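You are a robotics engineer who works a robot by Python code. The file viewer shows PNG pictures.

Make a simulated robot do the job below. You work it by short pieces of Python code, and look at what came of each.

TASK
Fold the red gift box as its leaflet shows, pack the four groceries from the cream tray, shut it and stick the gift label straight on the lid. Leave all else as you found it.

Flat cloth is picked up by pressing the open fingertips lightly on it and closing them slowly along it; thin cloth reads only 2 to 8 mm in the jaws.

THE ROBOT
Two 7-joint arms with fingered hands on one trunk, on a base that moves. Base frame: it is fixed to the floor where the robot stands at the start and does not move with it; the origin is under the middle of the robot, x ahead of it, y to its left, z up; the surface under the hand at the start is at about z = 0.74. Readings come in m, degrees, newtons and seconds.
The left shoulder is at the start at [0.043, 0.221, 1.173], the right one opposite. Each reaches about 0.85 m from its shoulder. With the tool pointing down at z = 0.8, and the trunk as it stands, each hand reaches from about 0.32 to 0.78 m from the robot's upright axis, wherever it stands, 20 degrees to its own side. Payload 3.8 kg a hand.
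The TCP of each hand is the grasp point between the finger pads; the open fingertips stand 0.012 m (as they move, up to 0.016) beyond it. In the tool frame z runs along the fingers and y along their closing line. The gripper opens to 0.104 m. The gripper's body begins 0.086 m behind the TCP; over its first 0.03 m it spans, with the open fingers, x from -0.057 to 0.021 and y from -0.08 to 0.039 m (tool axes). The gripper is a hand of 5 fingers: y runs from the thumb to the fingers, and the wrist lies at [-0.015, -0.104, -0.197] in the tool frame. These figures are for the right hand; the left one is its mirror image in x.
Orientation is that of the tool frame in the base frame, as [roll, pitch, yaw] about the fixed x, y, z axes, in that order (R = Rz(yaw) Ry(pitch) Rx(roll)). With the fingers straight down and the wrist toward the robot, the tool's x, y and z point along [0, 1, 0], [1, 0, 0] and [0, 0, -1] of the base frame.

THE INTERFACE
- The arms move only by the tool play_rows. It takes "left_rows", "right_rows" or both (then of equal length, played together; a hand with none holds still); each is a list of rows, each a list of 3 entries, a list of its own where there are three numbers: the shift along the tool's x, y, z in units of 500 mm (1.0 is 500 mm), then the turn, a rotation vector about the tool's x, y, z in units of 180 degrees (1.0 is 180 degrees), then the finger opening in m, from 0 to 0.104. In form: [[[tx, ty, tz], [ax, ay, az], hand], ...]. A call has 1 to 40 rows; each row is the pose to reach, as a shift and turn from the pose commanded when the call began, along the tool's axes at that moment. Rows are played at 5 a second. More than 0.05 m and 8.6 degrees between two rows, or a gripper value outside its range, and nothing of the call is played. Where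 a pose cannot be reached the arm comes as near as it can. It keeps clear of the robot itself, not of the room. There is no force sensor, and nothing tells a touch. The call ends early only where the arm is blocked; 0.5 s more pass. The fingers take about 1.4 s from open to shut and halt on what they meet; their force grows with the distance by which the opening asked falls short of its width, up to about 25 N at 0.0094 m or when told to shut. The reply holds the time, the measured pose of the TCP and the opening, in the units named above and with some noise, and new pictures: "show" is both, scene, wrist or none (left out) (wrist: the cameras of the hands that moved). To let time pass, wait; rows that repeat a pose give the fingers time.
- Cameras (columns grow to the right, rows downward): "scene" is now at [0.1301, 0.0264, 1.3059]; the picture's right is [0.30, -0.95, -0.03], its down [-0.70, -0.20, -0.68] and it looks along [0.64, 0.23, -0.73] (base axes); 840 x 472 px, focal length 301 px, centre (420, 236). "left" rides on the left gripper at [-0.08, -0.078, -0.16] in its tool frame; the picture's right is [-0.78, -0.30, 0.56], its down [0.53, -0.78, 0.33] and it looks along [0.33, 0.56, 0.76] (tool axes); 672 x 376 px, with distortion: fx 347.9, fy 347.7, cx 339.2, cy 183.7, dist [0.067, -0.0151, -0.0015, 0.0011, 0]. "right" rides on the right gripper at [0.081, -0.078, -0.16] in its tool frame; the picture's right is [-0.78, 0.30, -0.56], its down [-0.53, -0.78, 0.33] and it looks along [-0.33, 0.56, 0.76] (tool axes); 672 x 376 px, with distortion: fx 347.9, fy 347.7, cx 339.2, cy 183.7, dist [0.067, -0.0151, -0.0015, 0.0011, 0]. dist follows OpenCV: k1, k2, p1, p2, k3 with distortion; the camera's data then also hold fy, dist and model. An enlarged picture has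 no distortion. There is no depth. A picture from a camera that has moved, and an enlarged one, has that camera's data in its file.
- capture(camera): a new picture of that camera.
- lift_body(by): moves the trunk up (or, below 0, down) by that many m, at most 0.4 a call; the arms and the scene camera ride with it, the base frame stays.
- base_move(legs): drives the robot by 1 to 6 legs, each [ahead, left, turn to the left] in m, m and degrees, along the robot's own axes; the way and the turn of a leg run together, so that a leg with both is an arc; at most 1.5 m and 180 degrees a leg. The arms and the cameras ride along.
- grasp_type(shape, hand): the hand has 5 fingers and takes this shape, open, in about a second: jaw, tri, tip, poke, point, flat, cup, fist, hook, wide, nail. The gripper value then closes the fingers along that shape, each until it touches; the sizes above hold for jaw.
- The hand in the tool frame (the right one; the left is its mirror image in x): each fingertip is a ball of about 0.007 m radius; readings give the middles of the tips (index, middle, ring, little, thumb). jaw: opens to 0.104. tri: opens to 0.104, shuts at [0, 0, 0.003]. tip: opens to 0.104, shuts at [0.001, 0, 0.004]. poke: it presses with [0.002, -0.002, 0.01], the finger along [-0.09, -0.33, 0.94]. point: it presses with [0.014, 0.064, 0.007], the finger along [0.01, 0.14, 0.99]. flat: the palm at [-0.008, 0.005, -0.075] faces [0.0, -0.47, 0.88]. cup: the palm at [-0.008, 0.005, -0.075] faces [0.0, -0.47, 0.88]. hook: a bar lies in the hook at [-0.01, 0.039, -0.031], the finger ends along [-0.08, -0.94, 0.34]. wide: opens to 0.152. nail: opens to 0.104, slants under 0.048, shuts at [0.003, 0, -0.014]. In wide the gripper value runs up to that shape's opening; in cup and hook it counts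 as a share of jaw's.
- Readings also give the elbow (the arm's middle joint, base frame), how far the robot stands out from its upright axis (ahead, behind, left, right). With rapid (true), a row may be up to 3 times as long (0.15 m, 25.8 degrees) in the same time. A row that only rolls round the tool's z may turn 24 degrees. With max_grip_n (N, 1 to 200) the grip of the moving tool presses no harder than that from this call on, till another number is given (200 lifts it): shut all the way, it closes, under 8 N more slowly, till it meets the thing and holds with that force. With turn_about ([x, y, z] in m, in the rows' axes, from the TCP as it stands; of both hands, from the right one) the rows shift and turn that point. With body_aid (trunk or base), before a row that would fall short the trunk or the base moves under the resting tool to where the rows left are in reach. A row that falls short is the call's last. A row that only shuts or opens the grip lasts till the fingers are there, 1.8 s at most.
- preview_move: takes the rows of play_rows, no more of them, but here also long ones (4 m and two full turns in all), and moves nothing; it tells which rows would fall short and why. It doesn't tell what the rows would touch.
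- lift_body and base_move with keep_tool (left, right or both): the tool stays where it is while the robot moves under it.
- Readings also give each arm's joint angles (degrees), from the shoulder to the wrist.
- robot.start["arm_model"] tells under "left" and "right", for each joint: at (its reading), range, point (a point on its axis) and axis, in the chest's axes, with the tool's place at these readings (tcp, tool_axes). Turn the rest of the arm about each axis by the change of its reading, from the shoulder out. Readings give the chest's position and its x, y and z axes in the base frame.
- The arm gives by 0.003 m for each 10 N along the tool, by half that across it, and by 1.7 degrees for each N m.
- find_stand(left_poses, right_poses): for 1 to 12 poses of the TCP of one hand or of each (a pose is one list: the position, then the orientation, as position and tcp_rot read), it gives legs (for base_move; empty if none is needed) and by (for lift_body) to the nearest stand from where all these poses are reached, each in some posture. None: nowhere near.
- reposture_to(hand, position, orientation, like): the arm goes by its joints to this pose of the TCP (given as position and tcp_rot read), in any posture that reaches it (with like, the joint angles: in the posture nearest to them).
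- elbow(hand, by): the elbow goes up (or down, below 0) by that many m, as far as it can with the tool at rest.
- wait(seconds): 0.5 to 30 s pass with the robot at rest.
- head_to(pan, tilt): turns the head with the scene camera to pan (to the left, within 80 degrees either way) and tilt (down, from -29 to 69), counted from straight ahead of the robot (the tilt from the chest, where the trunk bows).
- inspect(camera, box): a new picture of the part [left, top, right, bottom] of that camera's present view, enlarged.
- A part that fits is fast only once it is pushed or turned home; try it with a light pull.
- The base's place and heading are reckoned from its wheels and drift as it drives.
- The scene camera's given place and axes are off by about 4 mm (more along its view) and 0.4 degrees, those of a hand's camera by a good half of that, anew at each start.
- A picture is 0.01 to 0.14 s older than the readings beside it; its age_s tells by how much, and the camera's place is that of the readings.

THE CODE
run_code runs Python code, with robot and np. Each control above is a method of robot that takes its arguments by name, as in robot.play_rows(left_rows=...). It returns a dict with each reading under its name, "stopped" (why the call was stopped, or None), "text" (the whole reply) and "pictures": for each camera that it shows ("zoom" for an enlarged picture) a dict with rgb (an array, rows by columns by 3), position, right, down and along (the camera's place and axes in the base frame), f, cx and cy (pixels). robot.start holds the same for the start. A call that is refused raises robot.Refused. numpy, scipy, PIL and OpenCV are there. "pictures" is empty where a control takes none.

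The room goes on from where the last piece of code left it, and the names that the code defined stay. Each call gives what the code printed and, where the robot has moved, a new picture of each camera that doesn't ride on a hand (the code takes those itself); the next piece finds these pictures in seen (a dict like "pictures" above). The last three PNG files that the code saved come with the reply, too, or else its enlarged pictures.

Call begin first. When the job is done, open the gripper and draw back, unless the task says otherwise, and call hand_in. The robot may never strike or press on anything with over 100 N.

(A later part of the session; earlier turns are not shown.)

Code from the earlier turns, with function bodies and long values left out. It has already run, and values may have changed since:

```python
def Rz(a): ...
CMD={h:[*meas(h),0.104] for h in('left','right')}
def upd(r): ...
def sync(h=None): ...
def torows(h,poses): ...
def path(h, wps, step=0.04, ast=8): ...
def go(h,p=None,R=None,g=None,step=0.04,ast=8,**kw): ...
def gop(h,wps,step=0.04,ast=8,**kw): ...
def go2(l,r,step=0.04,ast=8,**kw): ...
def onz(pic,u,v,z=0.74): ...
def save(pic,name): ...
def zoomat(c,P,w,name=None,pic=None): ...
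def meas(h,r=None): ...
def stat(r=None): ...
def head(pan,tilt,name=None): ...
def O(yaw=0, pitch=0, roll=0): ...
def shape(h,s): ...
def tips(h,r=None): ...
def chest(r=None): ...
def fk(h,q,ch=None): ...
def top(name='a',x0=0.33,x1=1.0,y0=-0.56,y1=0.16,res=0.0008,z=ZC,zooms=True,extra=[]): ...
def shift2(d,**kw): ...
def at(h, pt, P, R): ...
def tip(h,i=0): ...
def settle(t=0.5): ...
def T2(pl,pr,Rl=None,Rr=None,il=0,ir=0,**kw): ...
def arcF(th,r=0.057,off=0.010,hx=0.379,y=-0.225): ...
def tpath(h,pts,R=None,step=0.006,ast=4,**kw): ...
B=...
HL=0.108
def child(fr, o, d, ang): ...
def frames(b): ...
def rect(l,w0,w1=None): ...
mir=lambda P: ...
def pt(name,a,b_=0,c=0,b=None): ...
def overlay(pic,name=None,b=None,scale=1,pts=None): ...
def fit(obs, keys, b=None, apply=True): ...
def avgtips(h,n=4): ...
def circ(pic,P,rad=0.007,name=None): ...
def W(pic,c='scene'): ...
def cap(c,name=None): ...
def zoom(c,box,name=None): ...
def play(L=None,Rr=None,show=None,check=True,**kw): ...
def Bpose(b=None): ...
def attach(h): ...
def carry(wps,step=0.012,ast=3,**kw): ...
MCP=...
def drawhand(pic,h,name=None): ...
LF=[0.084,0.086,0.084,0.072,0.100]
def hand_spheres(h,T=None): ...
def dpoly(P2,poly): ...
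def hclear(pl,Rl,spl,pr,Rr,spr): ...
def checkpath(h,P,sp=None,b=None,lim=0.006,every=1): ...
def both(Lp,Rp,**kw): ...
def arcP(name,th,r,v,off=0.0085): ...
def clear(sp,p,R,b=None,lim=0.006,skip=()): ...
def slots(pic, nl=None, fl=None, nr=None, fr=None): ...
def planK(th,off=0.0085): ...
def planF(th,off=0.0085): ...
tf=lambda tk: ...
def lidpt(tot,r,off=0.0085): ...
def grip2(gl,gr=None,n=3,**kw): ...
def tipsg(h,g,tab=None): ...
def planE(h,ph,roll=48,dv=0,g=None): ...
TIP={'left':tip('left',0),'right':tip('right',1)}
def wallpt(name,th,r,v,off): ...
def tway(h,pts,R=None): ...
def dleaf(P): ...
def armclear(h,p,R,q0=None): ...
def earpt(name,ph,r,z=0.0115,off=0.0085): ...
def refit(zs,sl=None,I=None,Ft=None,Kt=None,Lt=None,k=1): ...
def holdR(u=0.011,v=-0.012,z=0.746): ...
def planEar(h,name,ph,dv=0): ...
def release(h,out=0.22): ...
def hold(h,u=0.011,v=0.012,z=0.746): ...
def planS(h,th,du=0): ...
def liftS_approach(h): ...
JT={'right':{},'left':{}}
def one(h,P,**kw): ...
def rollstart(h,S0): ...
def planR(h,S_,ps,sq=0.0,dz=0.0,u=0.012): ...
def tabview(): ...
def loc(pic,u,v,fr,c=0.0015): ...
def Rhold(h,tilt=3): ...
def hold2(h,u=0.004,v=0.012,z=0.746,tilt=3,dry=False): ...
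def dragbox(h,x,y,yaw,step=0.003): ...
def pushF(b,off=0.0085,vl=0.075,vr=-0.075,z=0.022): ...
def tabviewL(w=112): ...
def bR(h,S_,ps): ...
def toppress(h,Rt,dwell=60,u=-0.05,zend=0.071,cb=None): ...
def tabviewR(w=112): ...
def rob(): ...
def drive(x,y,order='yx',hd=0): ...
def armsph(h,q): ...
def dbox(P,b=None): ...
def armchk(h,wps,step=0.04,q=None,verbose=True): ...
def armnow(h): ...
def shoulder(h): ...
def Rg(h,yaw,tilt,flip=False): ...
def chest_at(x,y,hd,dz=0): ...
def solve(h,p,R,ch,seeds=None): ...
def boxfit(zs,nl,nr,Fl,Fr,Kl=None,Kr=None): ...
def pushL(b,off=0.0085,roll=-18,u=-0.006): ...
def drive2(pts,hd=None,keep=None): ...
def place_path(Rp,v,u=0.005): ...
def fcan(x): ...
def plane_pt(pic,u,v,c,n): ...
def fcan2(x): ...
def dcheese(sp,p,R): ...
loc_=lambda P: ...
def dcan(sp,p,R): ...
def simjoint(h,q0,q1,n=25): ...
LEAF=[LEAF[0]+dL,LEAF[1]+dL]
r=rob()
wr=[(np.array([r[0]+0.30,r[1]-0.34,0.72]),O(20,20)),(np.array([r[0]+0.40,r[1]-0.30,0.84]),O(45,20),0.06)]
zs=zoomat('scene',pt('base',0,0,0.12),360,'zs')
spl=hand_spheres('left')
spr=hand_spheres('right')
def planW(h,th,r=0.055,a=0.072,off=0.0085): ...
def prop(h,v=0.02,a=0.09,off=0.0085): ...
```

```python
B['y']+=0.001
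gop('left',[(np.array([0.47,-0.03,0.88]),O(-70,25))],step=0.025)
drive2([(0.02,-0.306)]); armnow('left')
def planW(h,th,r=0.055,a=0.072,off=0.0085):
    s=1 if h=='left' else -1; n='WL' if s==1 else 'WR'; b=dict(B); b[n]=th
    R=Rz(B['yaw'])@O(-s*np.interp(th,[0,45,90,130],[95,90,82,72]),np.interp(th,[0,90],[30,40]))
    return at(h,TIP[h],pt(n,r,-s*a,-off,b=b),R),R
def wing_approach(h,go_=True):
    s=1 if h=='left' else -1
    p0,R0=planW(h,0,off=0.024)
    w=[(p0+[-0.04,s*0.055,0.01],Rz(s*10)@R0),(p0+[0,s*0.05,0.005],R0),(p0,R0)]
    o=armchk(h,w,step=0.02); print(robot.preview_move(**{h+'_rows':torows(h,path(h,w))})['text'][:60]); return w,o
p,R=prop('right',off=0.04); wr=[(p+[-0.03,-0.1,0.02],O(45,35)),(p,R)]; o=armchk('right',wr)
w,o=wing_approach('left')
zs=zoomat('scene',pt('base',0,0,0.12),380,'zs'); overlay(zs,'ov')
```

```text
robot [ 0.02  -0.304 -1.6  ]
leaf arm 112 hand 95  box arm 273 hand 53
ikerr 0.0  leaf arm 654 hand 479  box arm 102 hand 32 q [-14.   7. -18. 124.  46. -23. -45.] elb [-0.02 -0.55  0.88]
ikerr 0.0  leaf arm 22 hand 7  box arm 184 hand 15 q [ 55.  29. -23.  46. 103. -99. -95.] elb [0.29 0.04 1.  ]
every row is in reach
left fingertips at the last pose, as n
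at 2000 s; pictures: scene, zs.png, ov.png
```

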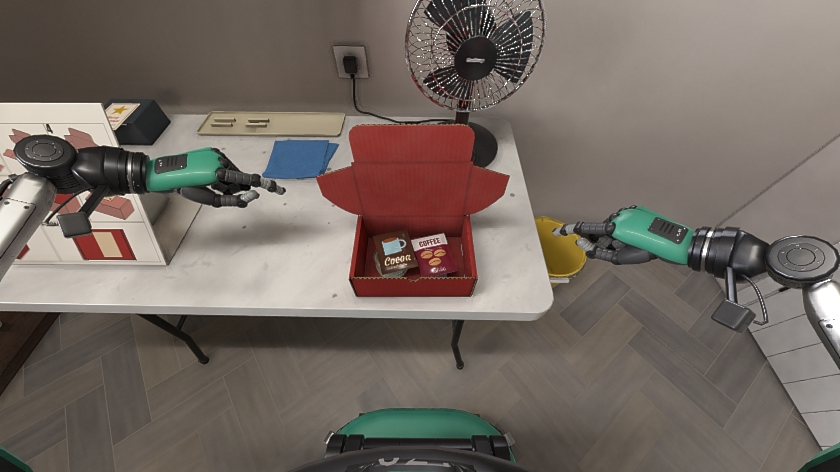

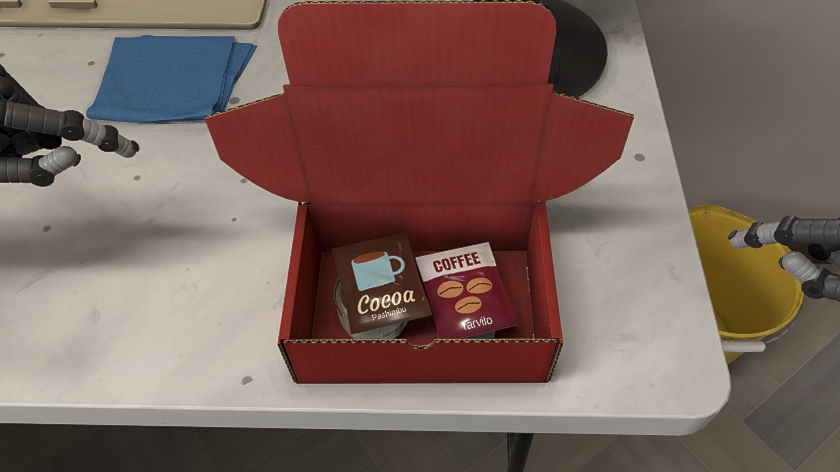

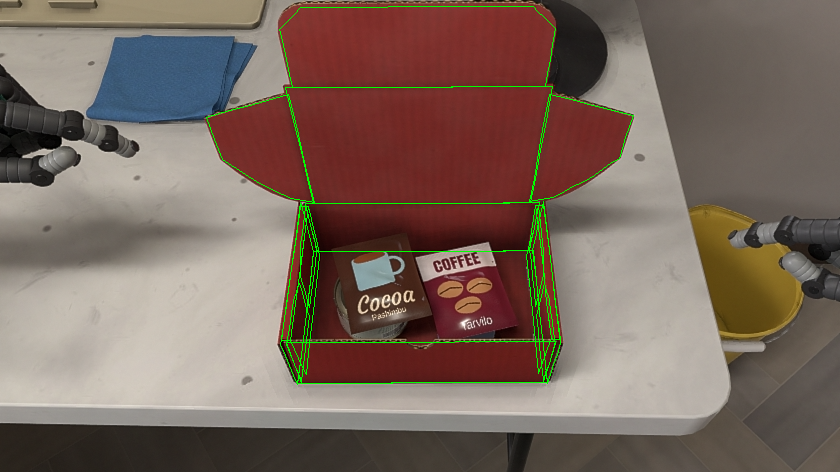

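```python
sc=cap('scene'); Lc=onz(sc,103,103,1.009); print(Lc,LEAF[1]); dL=(Lc-LEAF[1])*[1,1,0]; LEAF=[LEAF[0]+dL,LEAF[1]+dL]
def planW(h,th,r=0.055,a=0.072,off=0.0085):
    s=1 if h=='left' else -1; n='WL' if s==1 else 'WR'; b=dict(B); b[n]=th
    R=Rz(B['yaw'])@O(-s*np.interp(th,[0,45,90,130],[94,90,82,72]),np.interp(th,[0,90],[22,40]))
    return at(h,TIP[h],pt(n,r,-s*a,-off,b=b),R),R
def wing_approach(h):
    s=1 if h=='left' else -1
    p0,R0=planW(h,0,off=0.022)
    w=[(p0+[-0.055,s*0.03,0.03],Rz(s*8)@R0),(p0+[0,s*0.028,0.025],R0),(p0,R0)]
    o=armchk(h,w,step=0.01); print(robot.preview_move(**{h+'_rows':torows(h,path(h,w))})['text'][:60]); return w,o
w,o=wing_approach('left')
```

```text
[0.6215 0.1834 1.009 ] [0.6194 0.1953 1.0089]
ikerr 0.0  leaf arm 52 hand 37  box arm 187 hand 7 q [ 53.  33. -25.  57. 100. -96. -88.] elb [0.28 0.06 1.  ]
every row is in reach
left fingertips at the last pose, as n
at 2000 s; pictures: scene
```

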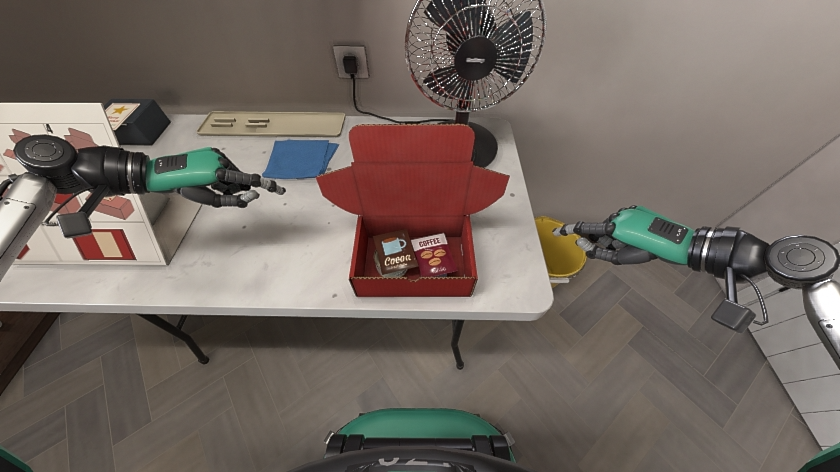

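```python
gop('right',wr,step=0.025); settle(); sync('right'); go('right',*prop('right',off=0.008),step=0.006)
gop('left',w,step=0.015,ast=5); settle(); sync('left'); stat()
print(np.round(loc_(tips('left')[0]),4),np.round(loc_(tips('right')[0]),4))
zs=zoomat('scene',pt('base',0,0.04,0.14),330,'zs'); la=cap('left','la')
```

```text
left [ 0.5782 -0.1009  0.8643] [  0.  -21.7 -95.6] g 0.096 err mm [0. 0. 0.] ang 0.0 J [53.4, 32.9, -25.2, 56.8, 99.7, -95.8, -87.5] elb [0.28 0.06 1.  ]
right [ 0.4976 -0.3224  0.8585] [  0.3 -48.3  33.1] g 0.0 err mm [ 0.1 -0.7 -2.1] ang 0.5 J [-6.0, 12.0, -20.2, 118.9, 40.8, -20.1, -33.4] elb [ 0.02 -0.58  0.87]
t 2009.1 stopped None chest [ 0.028 -0.303  1.164]
[0.0935 0.1496 0.1456] [0.0636 0.0197 0.1644]
at 2009 s; pictures: scene, zs.png, la.png
```

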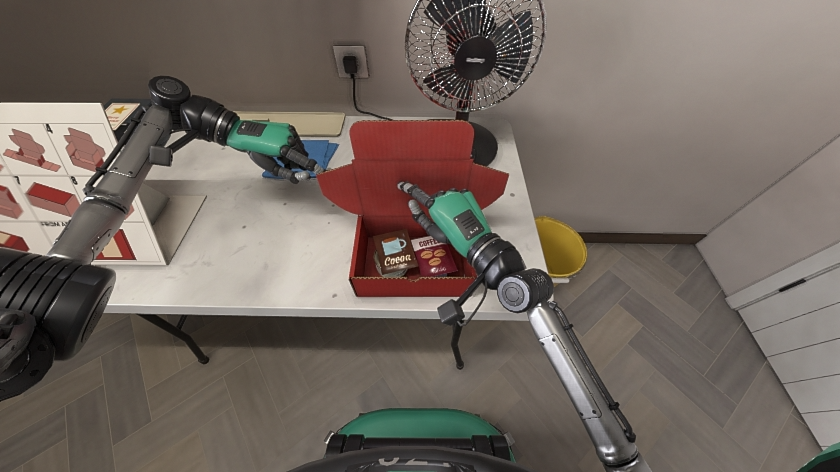

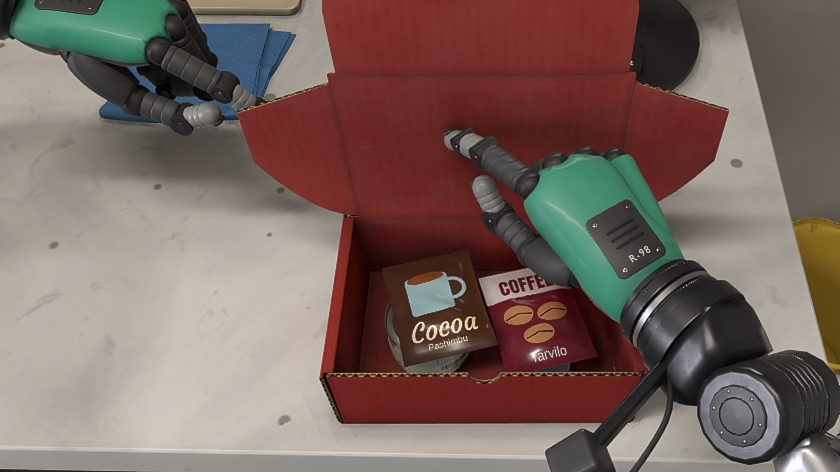

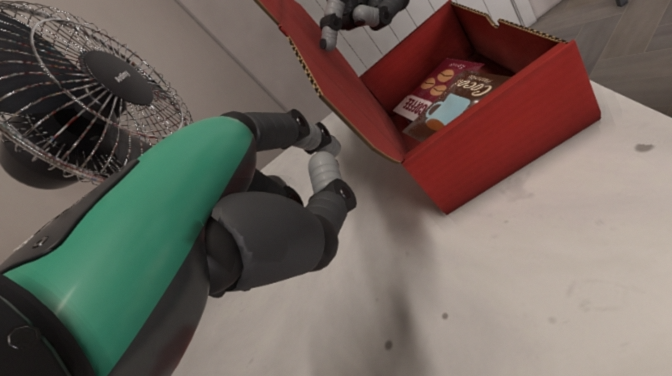

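```python
B['lid']=-1.5
gop('left',[planW('left',0,off=0.01)]+[planW('left',th) for th in np.arange(0,41,5)],step=0.006,ast=4); settle()
B['WL']=40; z1=zoomat('scene',pt('base',0,0.04,0.14),330); o1=np.array(overlay(z1))
gop('left',[planW('left',th) for th in np.arange(45,76,5)],step=0.006,ast=4); settle()
B['WL']=75; z2=zoomat('scene',pt('base',0,0.04,0.14),330); o2=np.array(overlay(z2))
save(np.vstack([o1,o2]),'m'); la=cap('left','la')
```

```text
at 2015 s; pictures: scene, m.png, la.png
```

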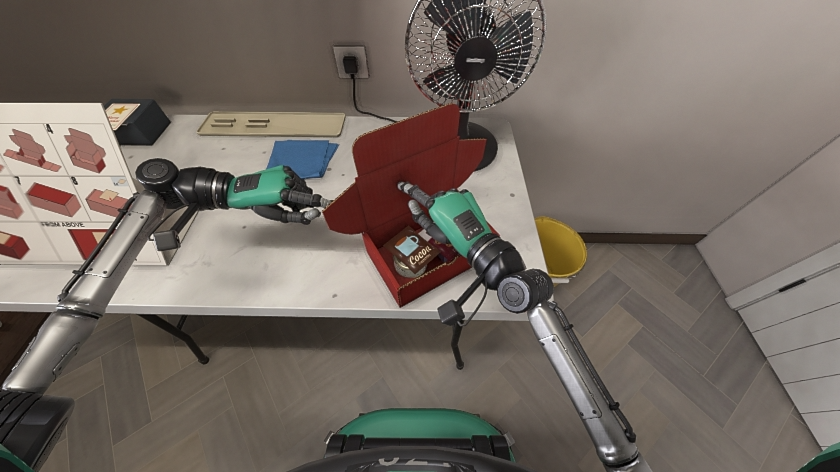

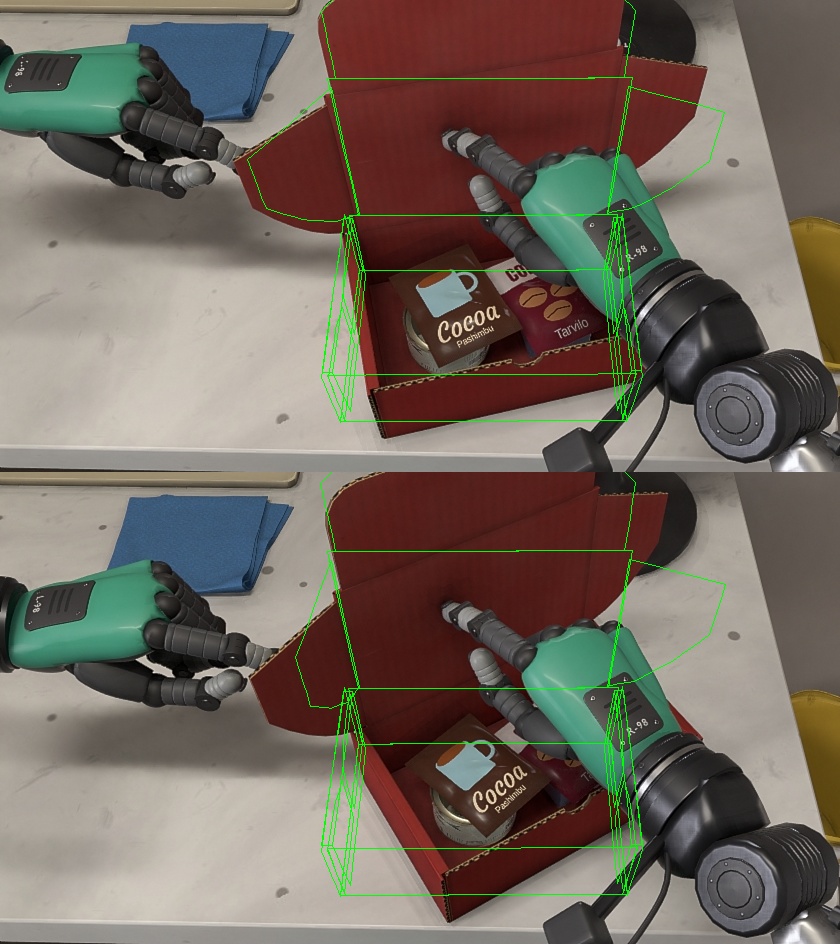

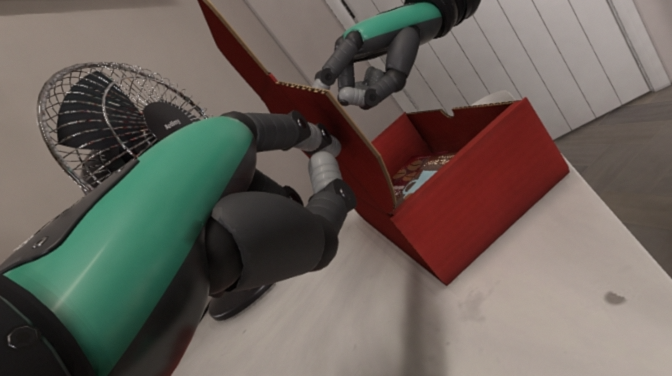

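```python
p,R,_=CMD['left']; gop('left',[(p+[0.02,0.03,0],R),(p+[0.02,0.09,0.0],R)],step=0.01)
p,R,_=CMD['right']; gop('right',[(p+[-0.03,0.0,0.005],R),(p+[-0.14,-0.03,0.03],O(35,40)),(np.array([0.37,-0.52,0.86]),O(40,35))],step=0.02); settle()
zs=zoomat('scene',pt('base',0,0,0.12),380,'zs')
```

```text
Traceback (most recent call last):
  File "code232", line 2, in <module>
    p,R,_=CMD['right']; gop('right',[(p+[-0.03,0.0,0.005],R),(p+[-0.14,-0.03,0.03],O(35,40)),(np.array([0.37,-0.52,0.86]),O(40,35))],step=0.02); settle()
                        ~~~^^^^^^^^^^^^^^^^^^^^^^^^^^^^^^^^^^^^^^^^^^^^^^^^^^^^^^^^^^^^^^^^^^^^^^^^^^^^^^^^^^^^^^^^^^^^^^^^^^^^^^^^^^^^^^^^^^^^
  File "code2", line 67, in gop
    return play(L=P,**kw) if h=='left' else play(Rr=P,**kw)
                                            ~~~~^^^^^^^^^^^
  File "code43", line 12, in play
    if 'every row is in reach' not in t: raise RuntimeError('preview: '+t)
                                         ^^^^^^^^^^^^^^^^^^^^^^^^^^^^^^^^^
RuntimeError: preview: right hand would fall short: row 8, 9, 10, 11, 12 (row 8: joint 4 at its end (1 is at the shoulder); short by 0.019 m and 1.0 degrees; another posture of the arm reaches the last pose; with body_aid the robot looks for a place from which the rows are in reach)
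right fingertips at the last pose, as now bent (base frame): [[0.505, -0.364, 0.893], [0.472, -0.45, 0.9], [0.481, -0.463, 0.902], [0.489, -0.473, 0.906], [0.477, -0.395, 0.897]]
at 2017 s; pictures: scene
```

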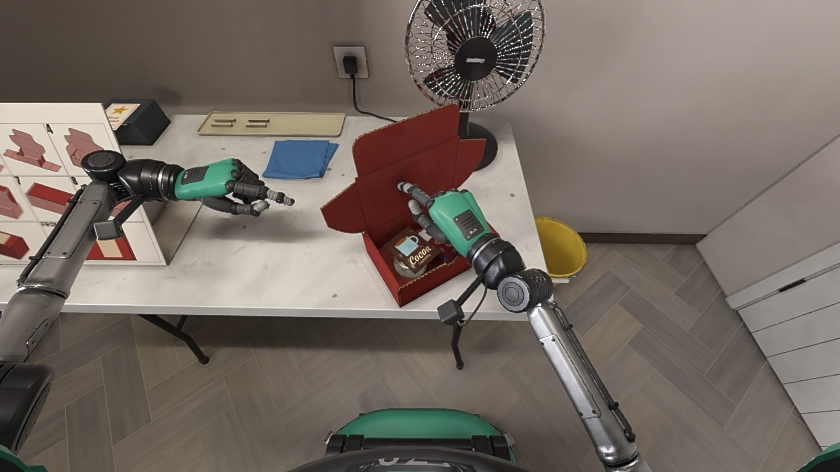

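```python
p,R,_=CMD['right']; gop('right',[(p+[-0.025,-0.015,0.005],R),(np.array([0.46,-0.42,0.87]),O(52,38)),(np.array([0.44,-0.56,0.87]),O(65,30))],step=0.02); settle()
zs=zoomat('scene',pt('base',0,0,0.12),380,'zs')
```

```text
at 2021 s; pictures: scene, zs.png
```

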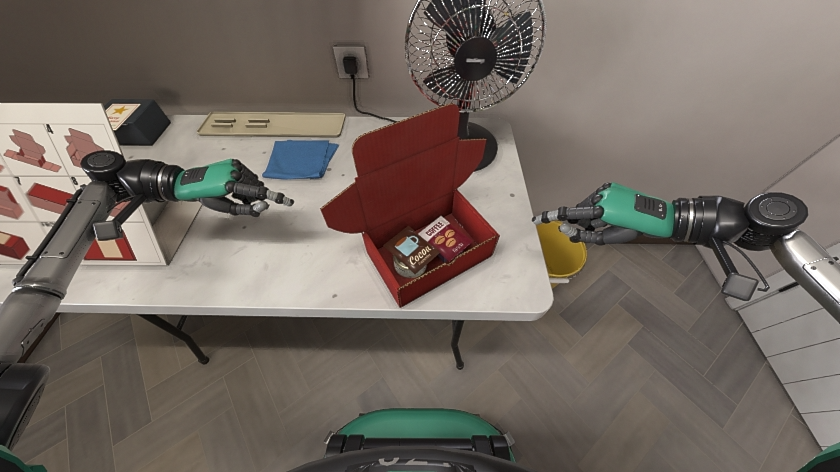

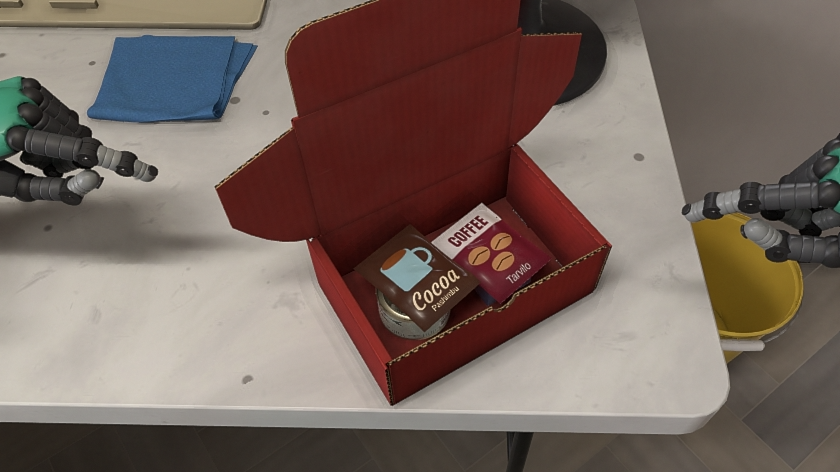

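```python
B.update(WL=5,lid=0,yaw=30)
boxfit(zs,(392,405),(596,289),(388,363),(606,243),(318,236),(509,148))
fit([(zs,292,119,'lid',0.134,0.097),(zs,521,29,'lid',0.134,-0.097)],['lid']); fit([(zs,215,187,'WL',0.067,-0.105)],['WL'])
overlay(zs,'ov')
def couple(b,off=0.0085,u=0.045,sg=1,z=0.025):
    Rl=Rz(b['yaw'])@O(-75,35); Rr=Rz(b['yaw'])@O(55,35)
    return (at('left',TIP['left'],pt('base',sg*u,HL+0.0015+off,z,b=b),Rl),Rl),(at('right',TIP['right'],pt('base',-sg*u,-HL-0.0015-off,z,b=b),Rr),Rr)
for yaw in (B['yaw'],15,-1.5):
    b=dict(B); b['yaw']=yaw; l,r=couple(b); print(yaw,clear(spl,*l,b,lim=0.01),clear(spr,*r,b,lim=0.01),solve('left',*l,chest(),seeds=([30,50,-30,100,90,-60,-60],))[:3],solve('right',*r,chest(),seeds=([30,50,-30,100,90,-60,-60],))[:3])
```

```text
{'x': 0.4868, 'y': -0.3387, 'yaw': 29.6249} resid mm [1.6 3.9 2.6 2.8 3.7 2.7]
{'lid': -0.5155} resid mm [1.3 1.3]
{'WL': 1.5534} resid mm [1.2]
29.6249 ['KL:indexTip 4', 'SL:indexTip 1', 'IL:indexTip 8', 'table:thumb 9'] ['FR:indexTip 5', 'SR:indexTip 2', 'IR:indexTip 9'] (array([ 20.,  67., -63., 109.,  63.,  15., -15.]), np.float64(0.0), np.float64(0.0)) (array([  36.,   30.,  -22.,   50.,  110.,  -86., -105.]), np.float64(0.0), np.float64(0.0))
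15 ['KL:indexTip 4', 'SL:indexTip 1', 'IL:indexTip 8', 'table:thumb 9'] ['FR:indexTip 5', 'SR:indexTip 2', 'IR:indexTip 9'] (array([  2.,  34., -12.,  93., 106., -46., -86.]), np.float64(0.0), np.float64(0.0)) (array([ 11.,  37., -12.,  79., 114., -66., -96.]), np.float64(0.0), np.float64(0.0))
-1.5 ['KL:indexTip 4', 'SL:indexTip 1', 'IL:indexTip 8', 'table:thumb 9'] ['FR:indexTip 5', 'SR:indexTip 2', 'IR:indexTip 9'] (array([ 26.,  30., -21.,  67., 109., -67., -95.]), np.float64(0.0), np.float64(0.0)) (array([-14.,  33.,   1., 102., 107., -48., -89.]), np.float64(0.0), np.float64(0.0))
at 2021 s; pictures: ov.png
```

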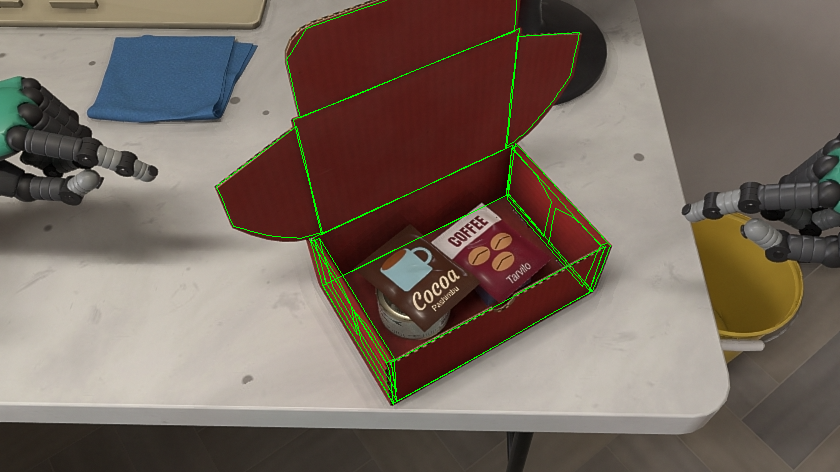

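```python
l,r=couple(B,0.03,z=0.027)
wl=[(l[0]+Rz(B['yaw'])@[-0.02,0.05,0.02],l[1]),l]; wr=[(r[0]+Rz(B['yaw'])@[0,-0.03,0.04],r[1]),r]
o1=armchk('left',wl,step=0.015); o2=armchk('right',wr,step=0.015)
assert o1[:,4:].min()>8 and o2[:,4:].min()>8
gop('left',wl,step=0.02,ast=6); gop('right',wr,step=0.02,ast=6); settle(); sync()
go2(*couple(B,0.009,z=0.027),step=0.005)
b0=dict(B); Lp=[];Rp_=[]
for t in np.linspace(0,1,26)[1:]:
    b=dict(b0); b.update(yaw=b0['yaw']+(-1.5-b0['yaw'])*t,x=b0['x']+(0.478-b0['x'])*t,y=b0['y']+(-0.32-b0['y'])*t); l,r=couple(b,0.0068,z=0.027); Lp.append(l); Rp_.append(r)
both(Lp,Rp_); settle(); B.update(b); stat()
go2(*couple(B,0.035,z=0.03),step=0.008); settle()
zs=zoomat('scene',pt('base',0,0,0.12),380,'zs'); overlay(zs,'ov')
```

```text
ikerr 0.0  leaf arm 47 hand 33  box arm 196 hand 24 q [-20.  27.  -0. 110.  95. -35. -80.] elb [-0.01  0.05  0.91]
ikerr 0.0  leaf arm 838 hand 657  box arm 215 hand 22 q [  41.   30.  -23.   42.  110.  -89. -108.] elb [ 0.22 -0.66  0.96]
left [ 0.5274 -0.1518  0.7345] [ -0.  -35.1 -76.2] g 0.0002 err mm [-0.1  0.2  1.3] ang 0.3 J [22.4, 28.6, -13.6, 69.2, 105.4, -71.0, -94.4] elb [0.17 0.05 0.92]
right [ 0.4102 -0.4864  0.7347] [  0.1 -35.1  53.7] g 0.0962 err mm [-0.4 -1.9  1.5] ang 0.3 J [-15.3, 40.1, -5.8, 105.3, 113.3, -39.4, -90.3] elb [-0.   -0.71  0.94]
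t 2034.2 stopped None chest [ 0.029 -0.302  1.163]
at 2036 s; pictures: scene, zs.png, ov.png
```

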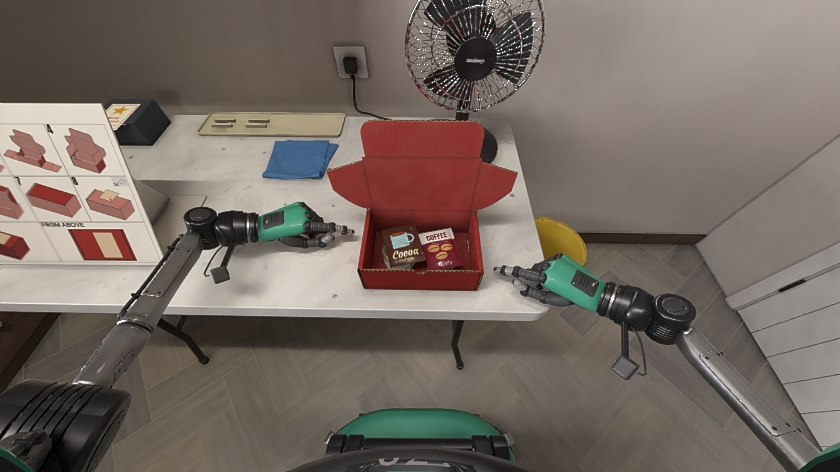

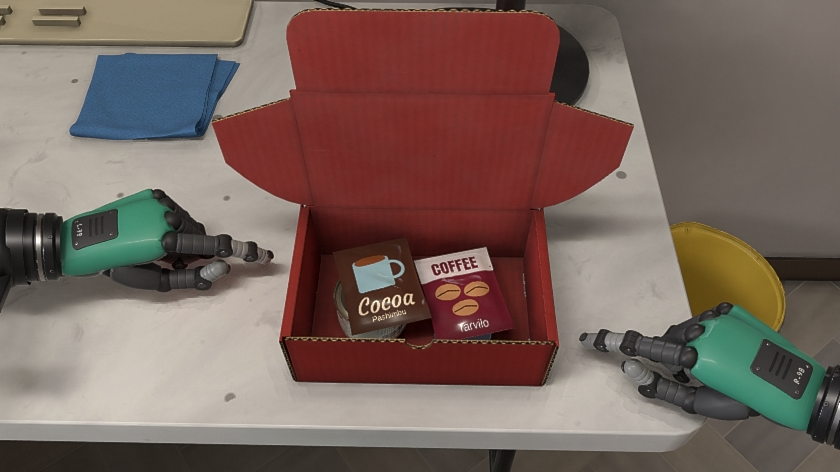

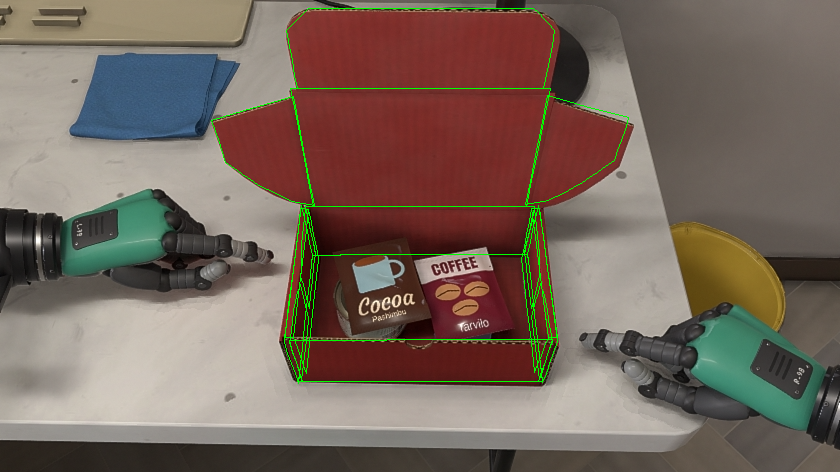

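```python
boxfit(zs,(296,382),(544,385),(287,338),(551,342),(314,207),(529,209))
def pin(h,u=-0.02,depth=0.011):
    s=1 if h=='left' else -1; Rt=Rz(B['yaw'])@O(-s*52,-3)
    w=tway(h,[(pt('base',u-0.02,s*0.17,0.11),Rz(B['yaw'])@O(-s*52,15)),(pt('base',u,s*0.107,0.10),Rt)])
    o=armchk(h,w,step=0.015); assert o[:,4:].min()>8
    gop(h,w,step=0.02,ast=6); settle(); sync(h)
    tpath(h,[(pt('base',u,s*0.1055,0.087),Rt)],step=0.005); tpath(h,[(pt('base',u,s*0.1075,0.084-depth),Rt)],step=0.003); settle()
    print('pin tip',np.round(loc_(tips(h)[0]),4),np.round((meas(h)[0]-CMD[h][0])*1000,1))
def unpin(h,u=-0.02):
    s=1 if h=='left' else -1; p,R,_=CMD[h]
    gop(h,[(p+[0,-s*0.002,0.012],R),(p+[0,-s*0.002,0.03],R)],step=0.005)
pin('right')
def planW(h,th,r=0.056,a=0.060,off=0.0085,lid=None):
    s=1 if h=='left' else -1; n='WL' if s==1 else 'WR'; b=dict(B); b[n]=th
    if lid is not None: b['lid']=lid
    R=Rz(B['yaw'])@O(-s*np.interp(th,[0,45,90,130],[94,90,82,72]),np.interp(th,[0,90],[22,40]))
    return at(h,TIP[h],pt(n,r,-s*a,-off,b=b),R),R
p,R,_=CMD['left']; gop('left',[(p+[-0.03,0.05,0.03],R),(np.array([0.50,-0.07,0.86]),O(-80,25))],step=0.02)
w,o=wing_approach('left'); assert o[:,4:].min()>3
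gop('left',w,step=0.015,ast=5); settle(); sync('left')
zs=zoomat('scene',pt('base',0,0.0,0.12),380,'zs'); overlay(zs,'ov'); la=cap('left','la')
```

```text
{'x': 0.4767, 'y': -0.3199, 'yaw': -2.4412} resid mm [1.1 2.  1.5 1.  1.  0.9]
ikerr 0.0  leaf arm 744 hand 607  box arm 183 hand 15 q [ 19.  57. -25. 127.  62. -67.  -7.] elb [ 0.12 -0.77  1.  ]
pin tip [-0.0186 -0.1045  0.081 ] [1.6 2.3 5.5]
ikerr 0.0  leaf arm 63 hand 49  box arm 182 hand 9 q [ 59.  28. -28.  46.  98. -96. -92.] elb [0.3  0.03 1.01]
every row is in reach
left fingertips at the last pose, as n
at 2048 s; pictures: scene, zs.png, ov.png, la.png
```

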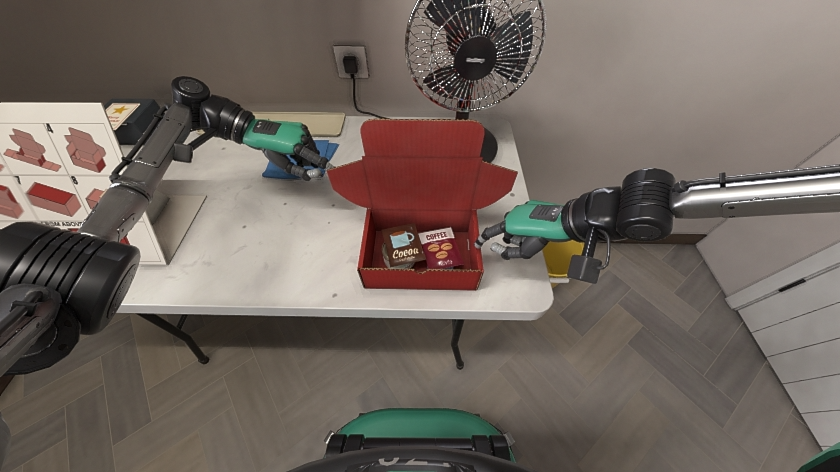

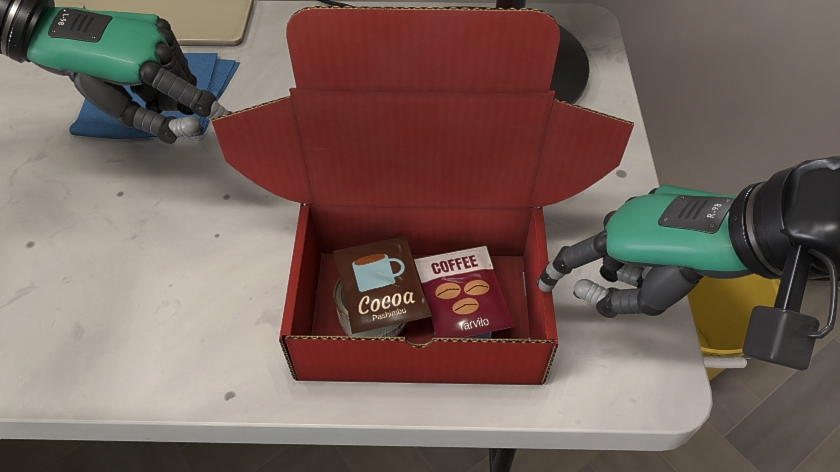

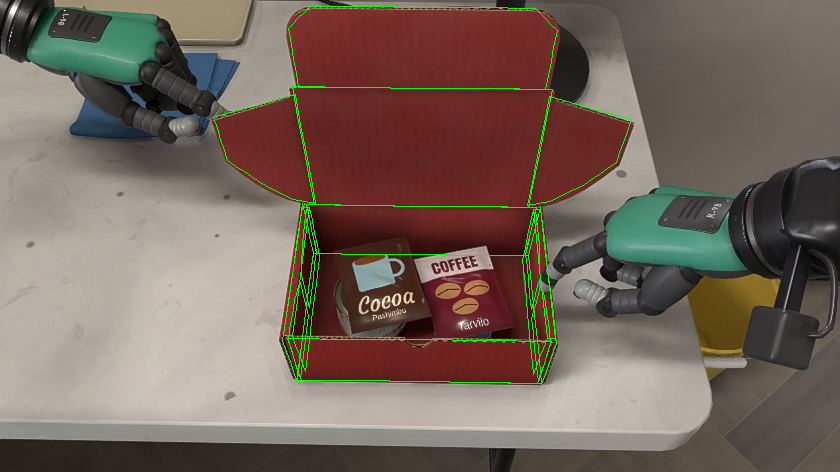

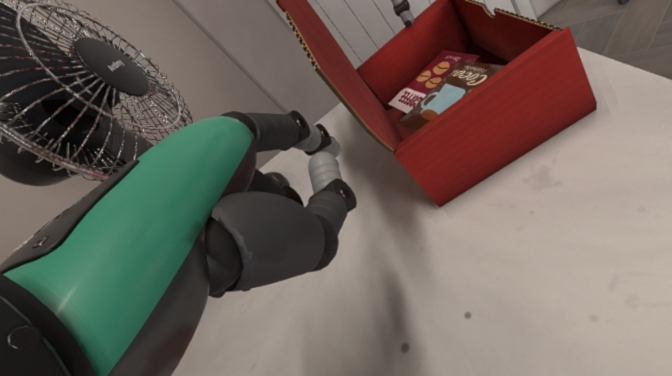

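```python
gop('left',[planW('left',0,off=0.011)]+[planW('left',th) for th in np.arange(0,41,5)],step=0.006,ast=4); settle()
B['WL']=40; zs=zoomat('scene',pt('base',0,0.02,0.13),340,'zs'); overlay(zs,'ov'); la=cap('left','la')
```

```text
at 2051 s; pictures: scene, zs.png, ov.png, la.png
```

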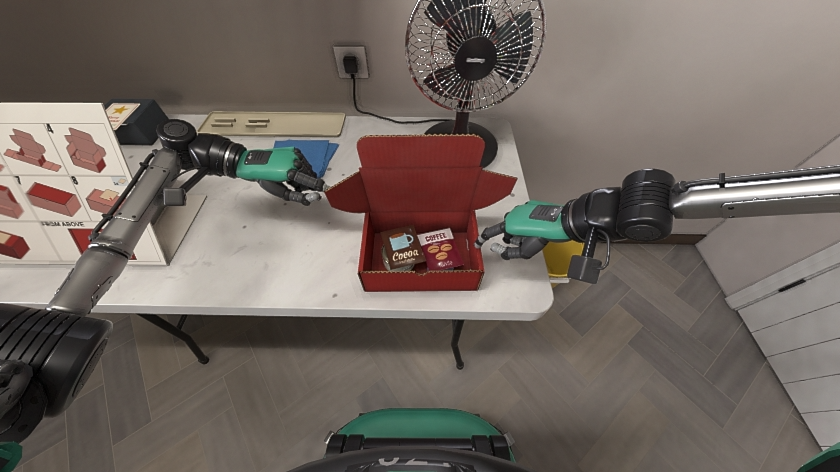

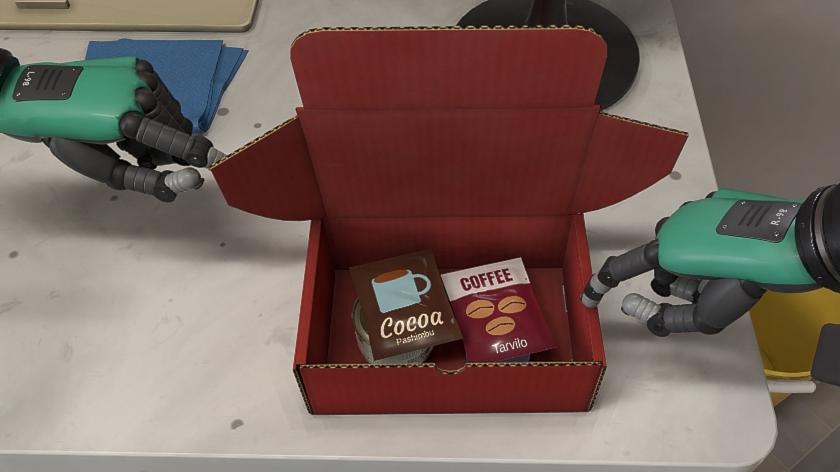

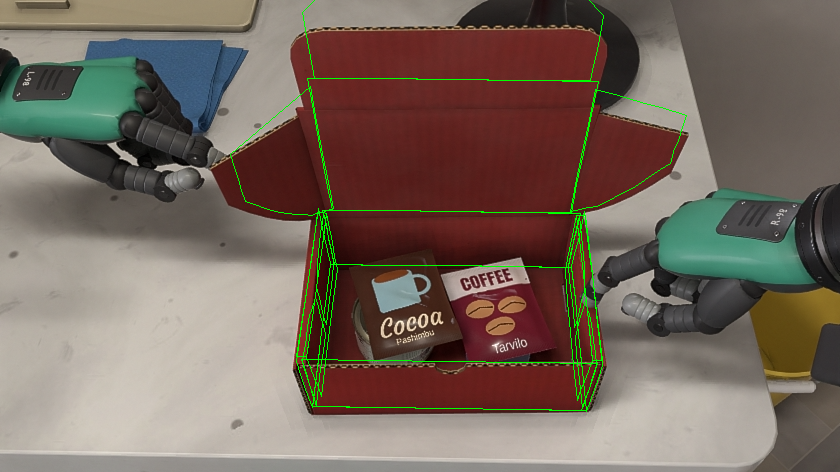

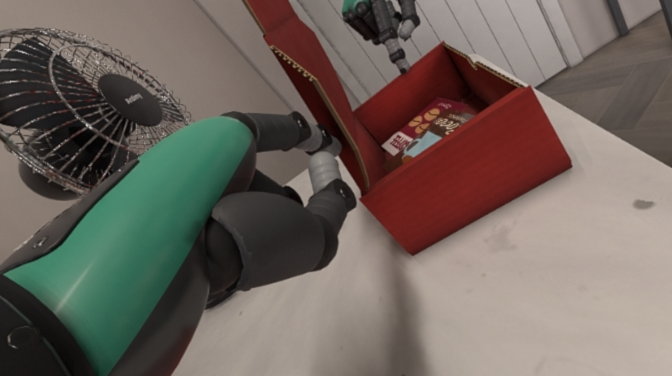

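```python
boxfit(zs,(310,414),(591,411),(300,366),(599,365),(327,219),(569,216))
fit([(zs,296,109,'lid',0.134,0.097),(zs,600,107,'lid',0.134,-0.097)],['lid']); fit([(zs,211,168,'WL',0.067,-0.105),(zs,229,206,'WL',0.067,-0.058)],['WL'])
def onpanel(n,P):
    O_,ex,ey,nn=frames(B)[n]; return np.round(np.array([(P-O_)@ex,(P-O_)@ey,(P-O_)@nn]),4)
print(onpanel('WL',tips('left')[0]))
tpath('right',[tips('right')[0]*0+ (CMD['right'][0]+CMD['right'][1]@TIP['right'])+[0,0,-0.003]],step=0.002)
th0,l0=B['WL'],B['lid']
gop('left',[planW('left',th,lid=np.interp(th,[th0,45,70],[l0,l0+1,6])) for th in np.arange(th0+3,66,4)],step=0.005,ast=4); settle()
B.update(WL=65,lid=7); zs=zoomat('scene',pt('base',0,0.02,0.13),340,'zs'); overlay(zs,'ov'); la=cap('left','la')
```

```text
{'x': 0.4725, 'y': -0.3188, 'yaw': -1.034} resid mm [1.9 2.9 1.9 0.5 2.1 1.3]
{'lid': 8.862} resid mm [1.8 1. ]
{'WL': 21.9637} resid mm [0.4 0.8]
[ 0.0457 -0.0625 -0.0071]
at 2056 s; pictures: scene, zs.png, ov.png, la.png
```

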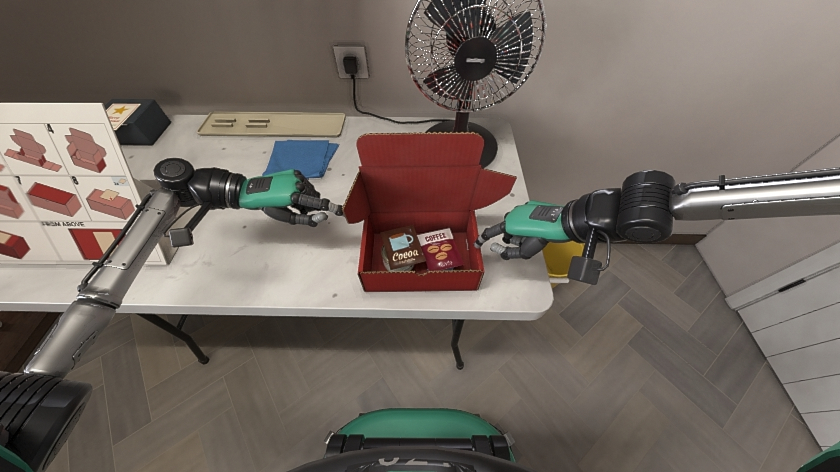

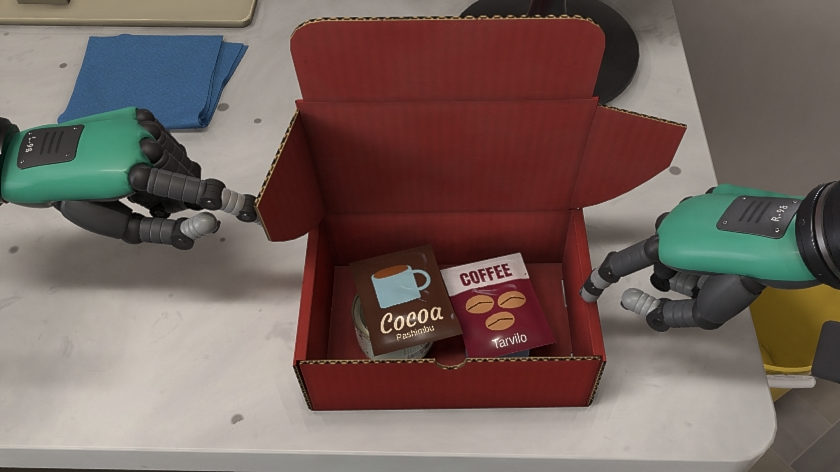

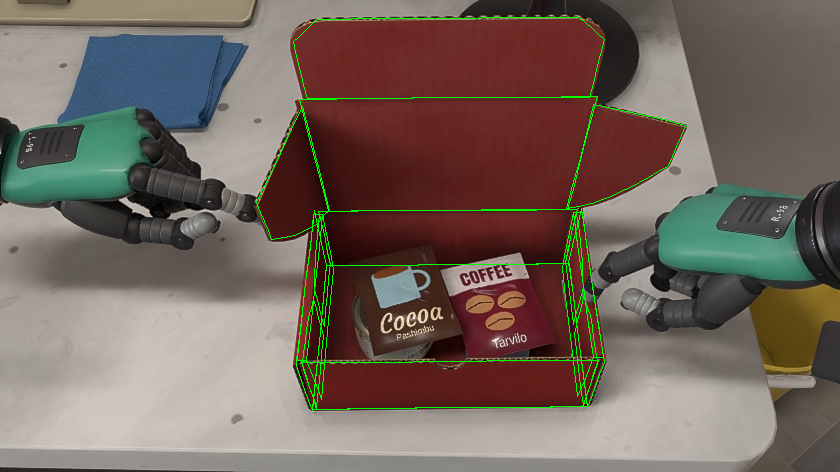

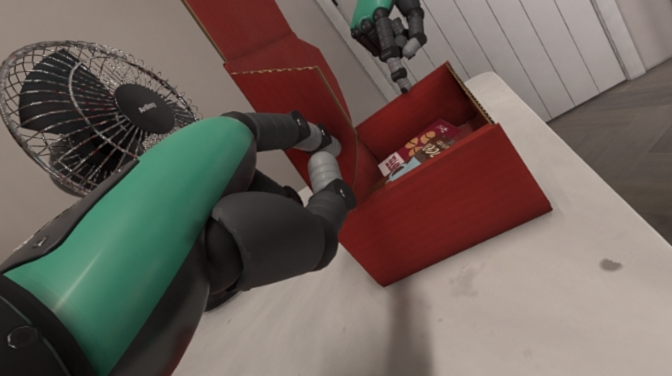

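```python
gop('left',[planW('left',th,lid=np.interp(th,[65,95,130],[7,1,-3])) for th in np.arange(69,102,4)],step=0.005,ast=4); settle()
B.update(WL=101,lid=1); z1=zoomat('scene',pt('base',0,0.02,0.13),340); o1=np.array(overlay(z1))
gop('left',[planW('left',th,lid=np.interp(th,[65,95,130],[7,1,-3])) for th in np.arange(105,131,4)],step=0.005,ast=4); settle(1)
B.update(WL=129,lid=-3); z2=zoomat('scene',pt('base',0,0.02,0.13),340); o2=np.array(overlay(z2))
gop('left',[planW('left',th,lid=0) for th in np.arange(120,59,-10)],step=0.008,ast=5); settle(1)
zs=zoomat('scene',pt('base',0,0.02,0.13),340,'zs'); save(np.vstack([o1,o2]),'m')
```

```text
at 2066 s; pictures: scene, zs.png, m.png
```

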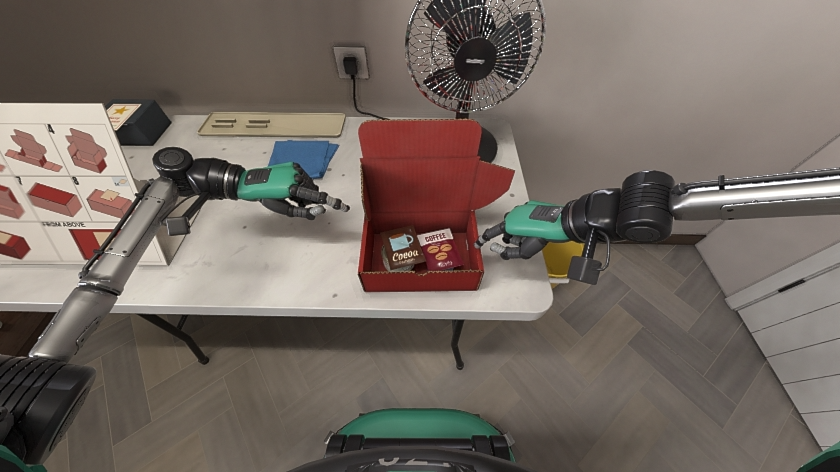

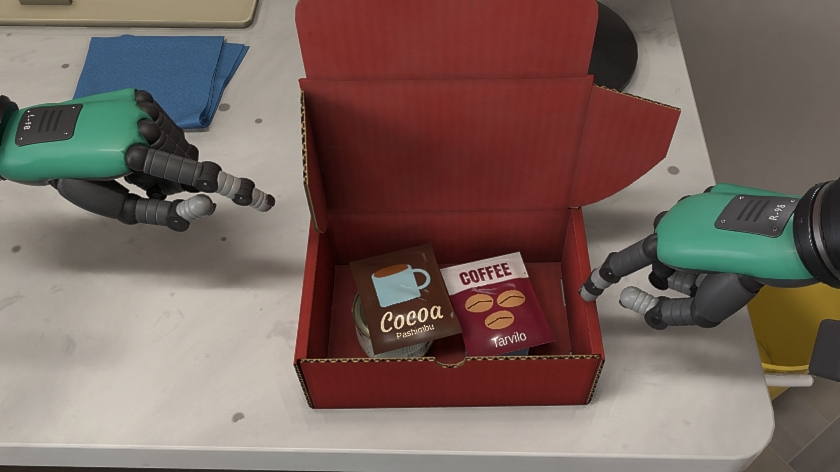

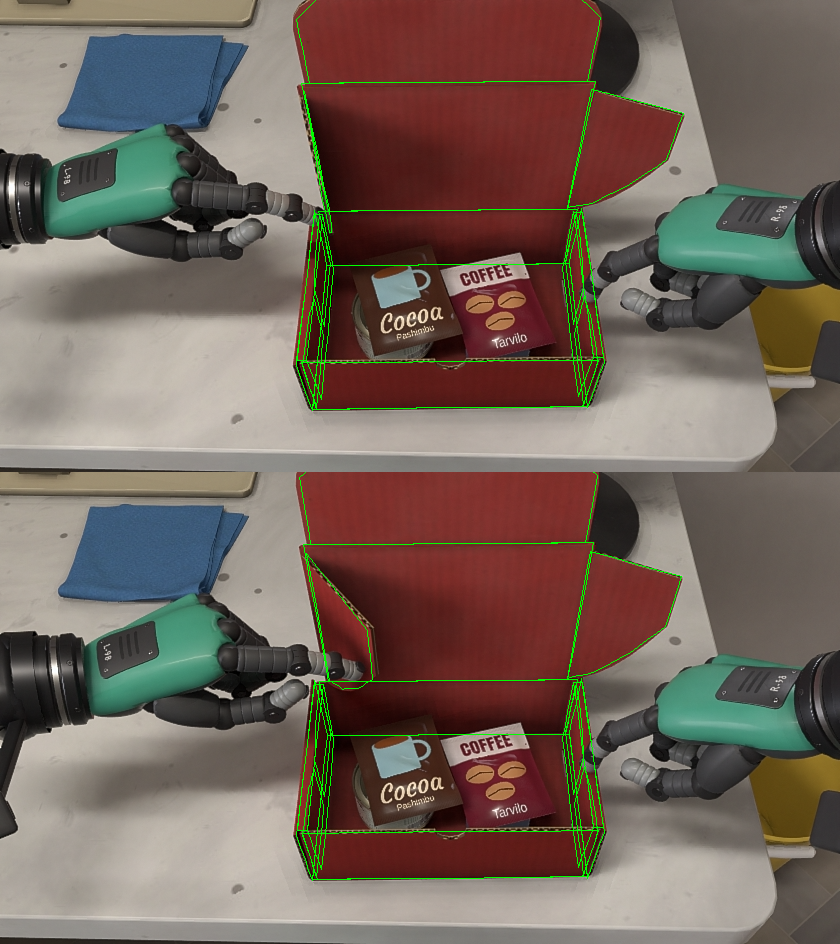

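```python
B.update(WL=92,lid=-2)
fit([(zs,300,79,'lid',0.134,0.097),(zs,593,75,'lid',0.134,-0.097)],['lid']); fit([(zs,305,178,'WL',0.067,-0.105),(zs,317,231,'WL',0.067,-0.058)],['WL'])
unpin('right'); p,R,_=CMD['right']; gop('right',[(p+[0.0,-0.09,0.0],Rz(15)@R),(np.array([0.49,-0.56,0.87]),O(78,22))],step=0.02)
p,R,_=CMD['left']; gop('left',[(p+[-0.04,0.03,0.005],R)],step=0.015)
pin('left',u=-0.03,depth=0.013)
w,o=wing_approach('right'); assert o[:,4:].min()>3
gop('right',w,step=0.015,ast=5); settle(); sync('right')
zs=zoomat('scene',pt('base',0,0.0,0.12),380,'zs'); overlay(zs,'ov'); r0=cap('right','r0')
```

```text
{'lid': -1.3975} resid mm [2.  0.9]
{'WL': 92.948} resid mm [2.3 2. ]
ikerr 0.0  leaf arm 119 hand 104  box arm 186 hand 16 q [ 11.  47. -15. 130.  57. -76. -11.] elb [0.12 0.12 0.96]
pin tip [-0.0301  0.106   0.0831] [-0.5 -1.5  8.3]
ikerr 16.8  leaf arm 838 hand 649  box arm 191 hand 10 q [-66. 147.  23.  64.  24.  67.  54.] elb [ 0.3  -0.68  1.2 ]
right hand would fall short: row 3, 4 (row 3: joint 1, 2 at 
Traceback (most recent call last):
  File "code240", line 7, in <module>
    gop('right',w,step=0.015,ast=5); settle(); sync('right')
    ~~~^^^^^^^^^^^^^^^^^^^^^^^^^^^^
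  File "code2", line 67, in gop
    return play(L=P,**kw) if h=='left' else play(Rr=P,**kw)
                                            ~~~~^^^^^^^^^^^
  File "code43", line 12, in play
    if 'every row is in reach' not in t: raise RuntimeError('preview: '+t)
                                         ^^^^^^^^^^^^^^^^^^^^^^^^^^^^^^^^^
RuntimeError: preview: right hand would fall short: row 6, 7, 8, 9, 10 (row 6: joint 1, 2 at its end (1 is at the shoulder); short by 0.005 m and 1.0 degrees; another posture of the arm reaches the last pose; with body_aid the robot looks for a place from which the rows are in reach)
right fingertips at the last pose, as now bent (base frame): [[0.664, -0.319, 0.875], [0.711, -0.394, 0.902], [0.728, -0.394, 0.905], [0.74, -0.392, 0.91], [0.672, -0.359, 0.888]]
at 2079 s; pictures: scene
```

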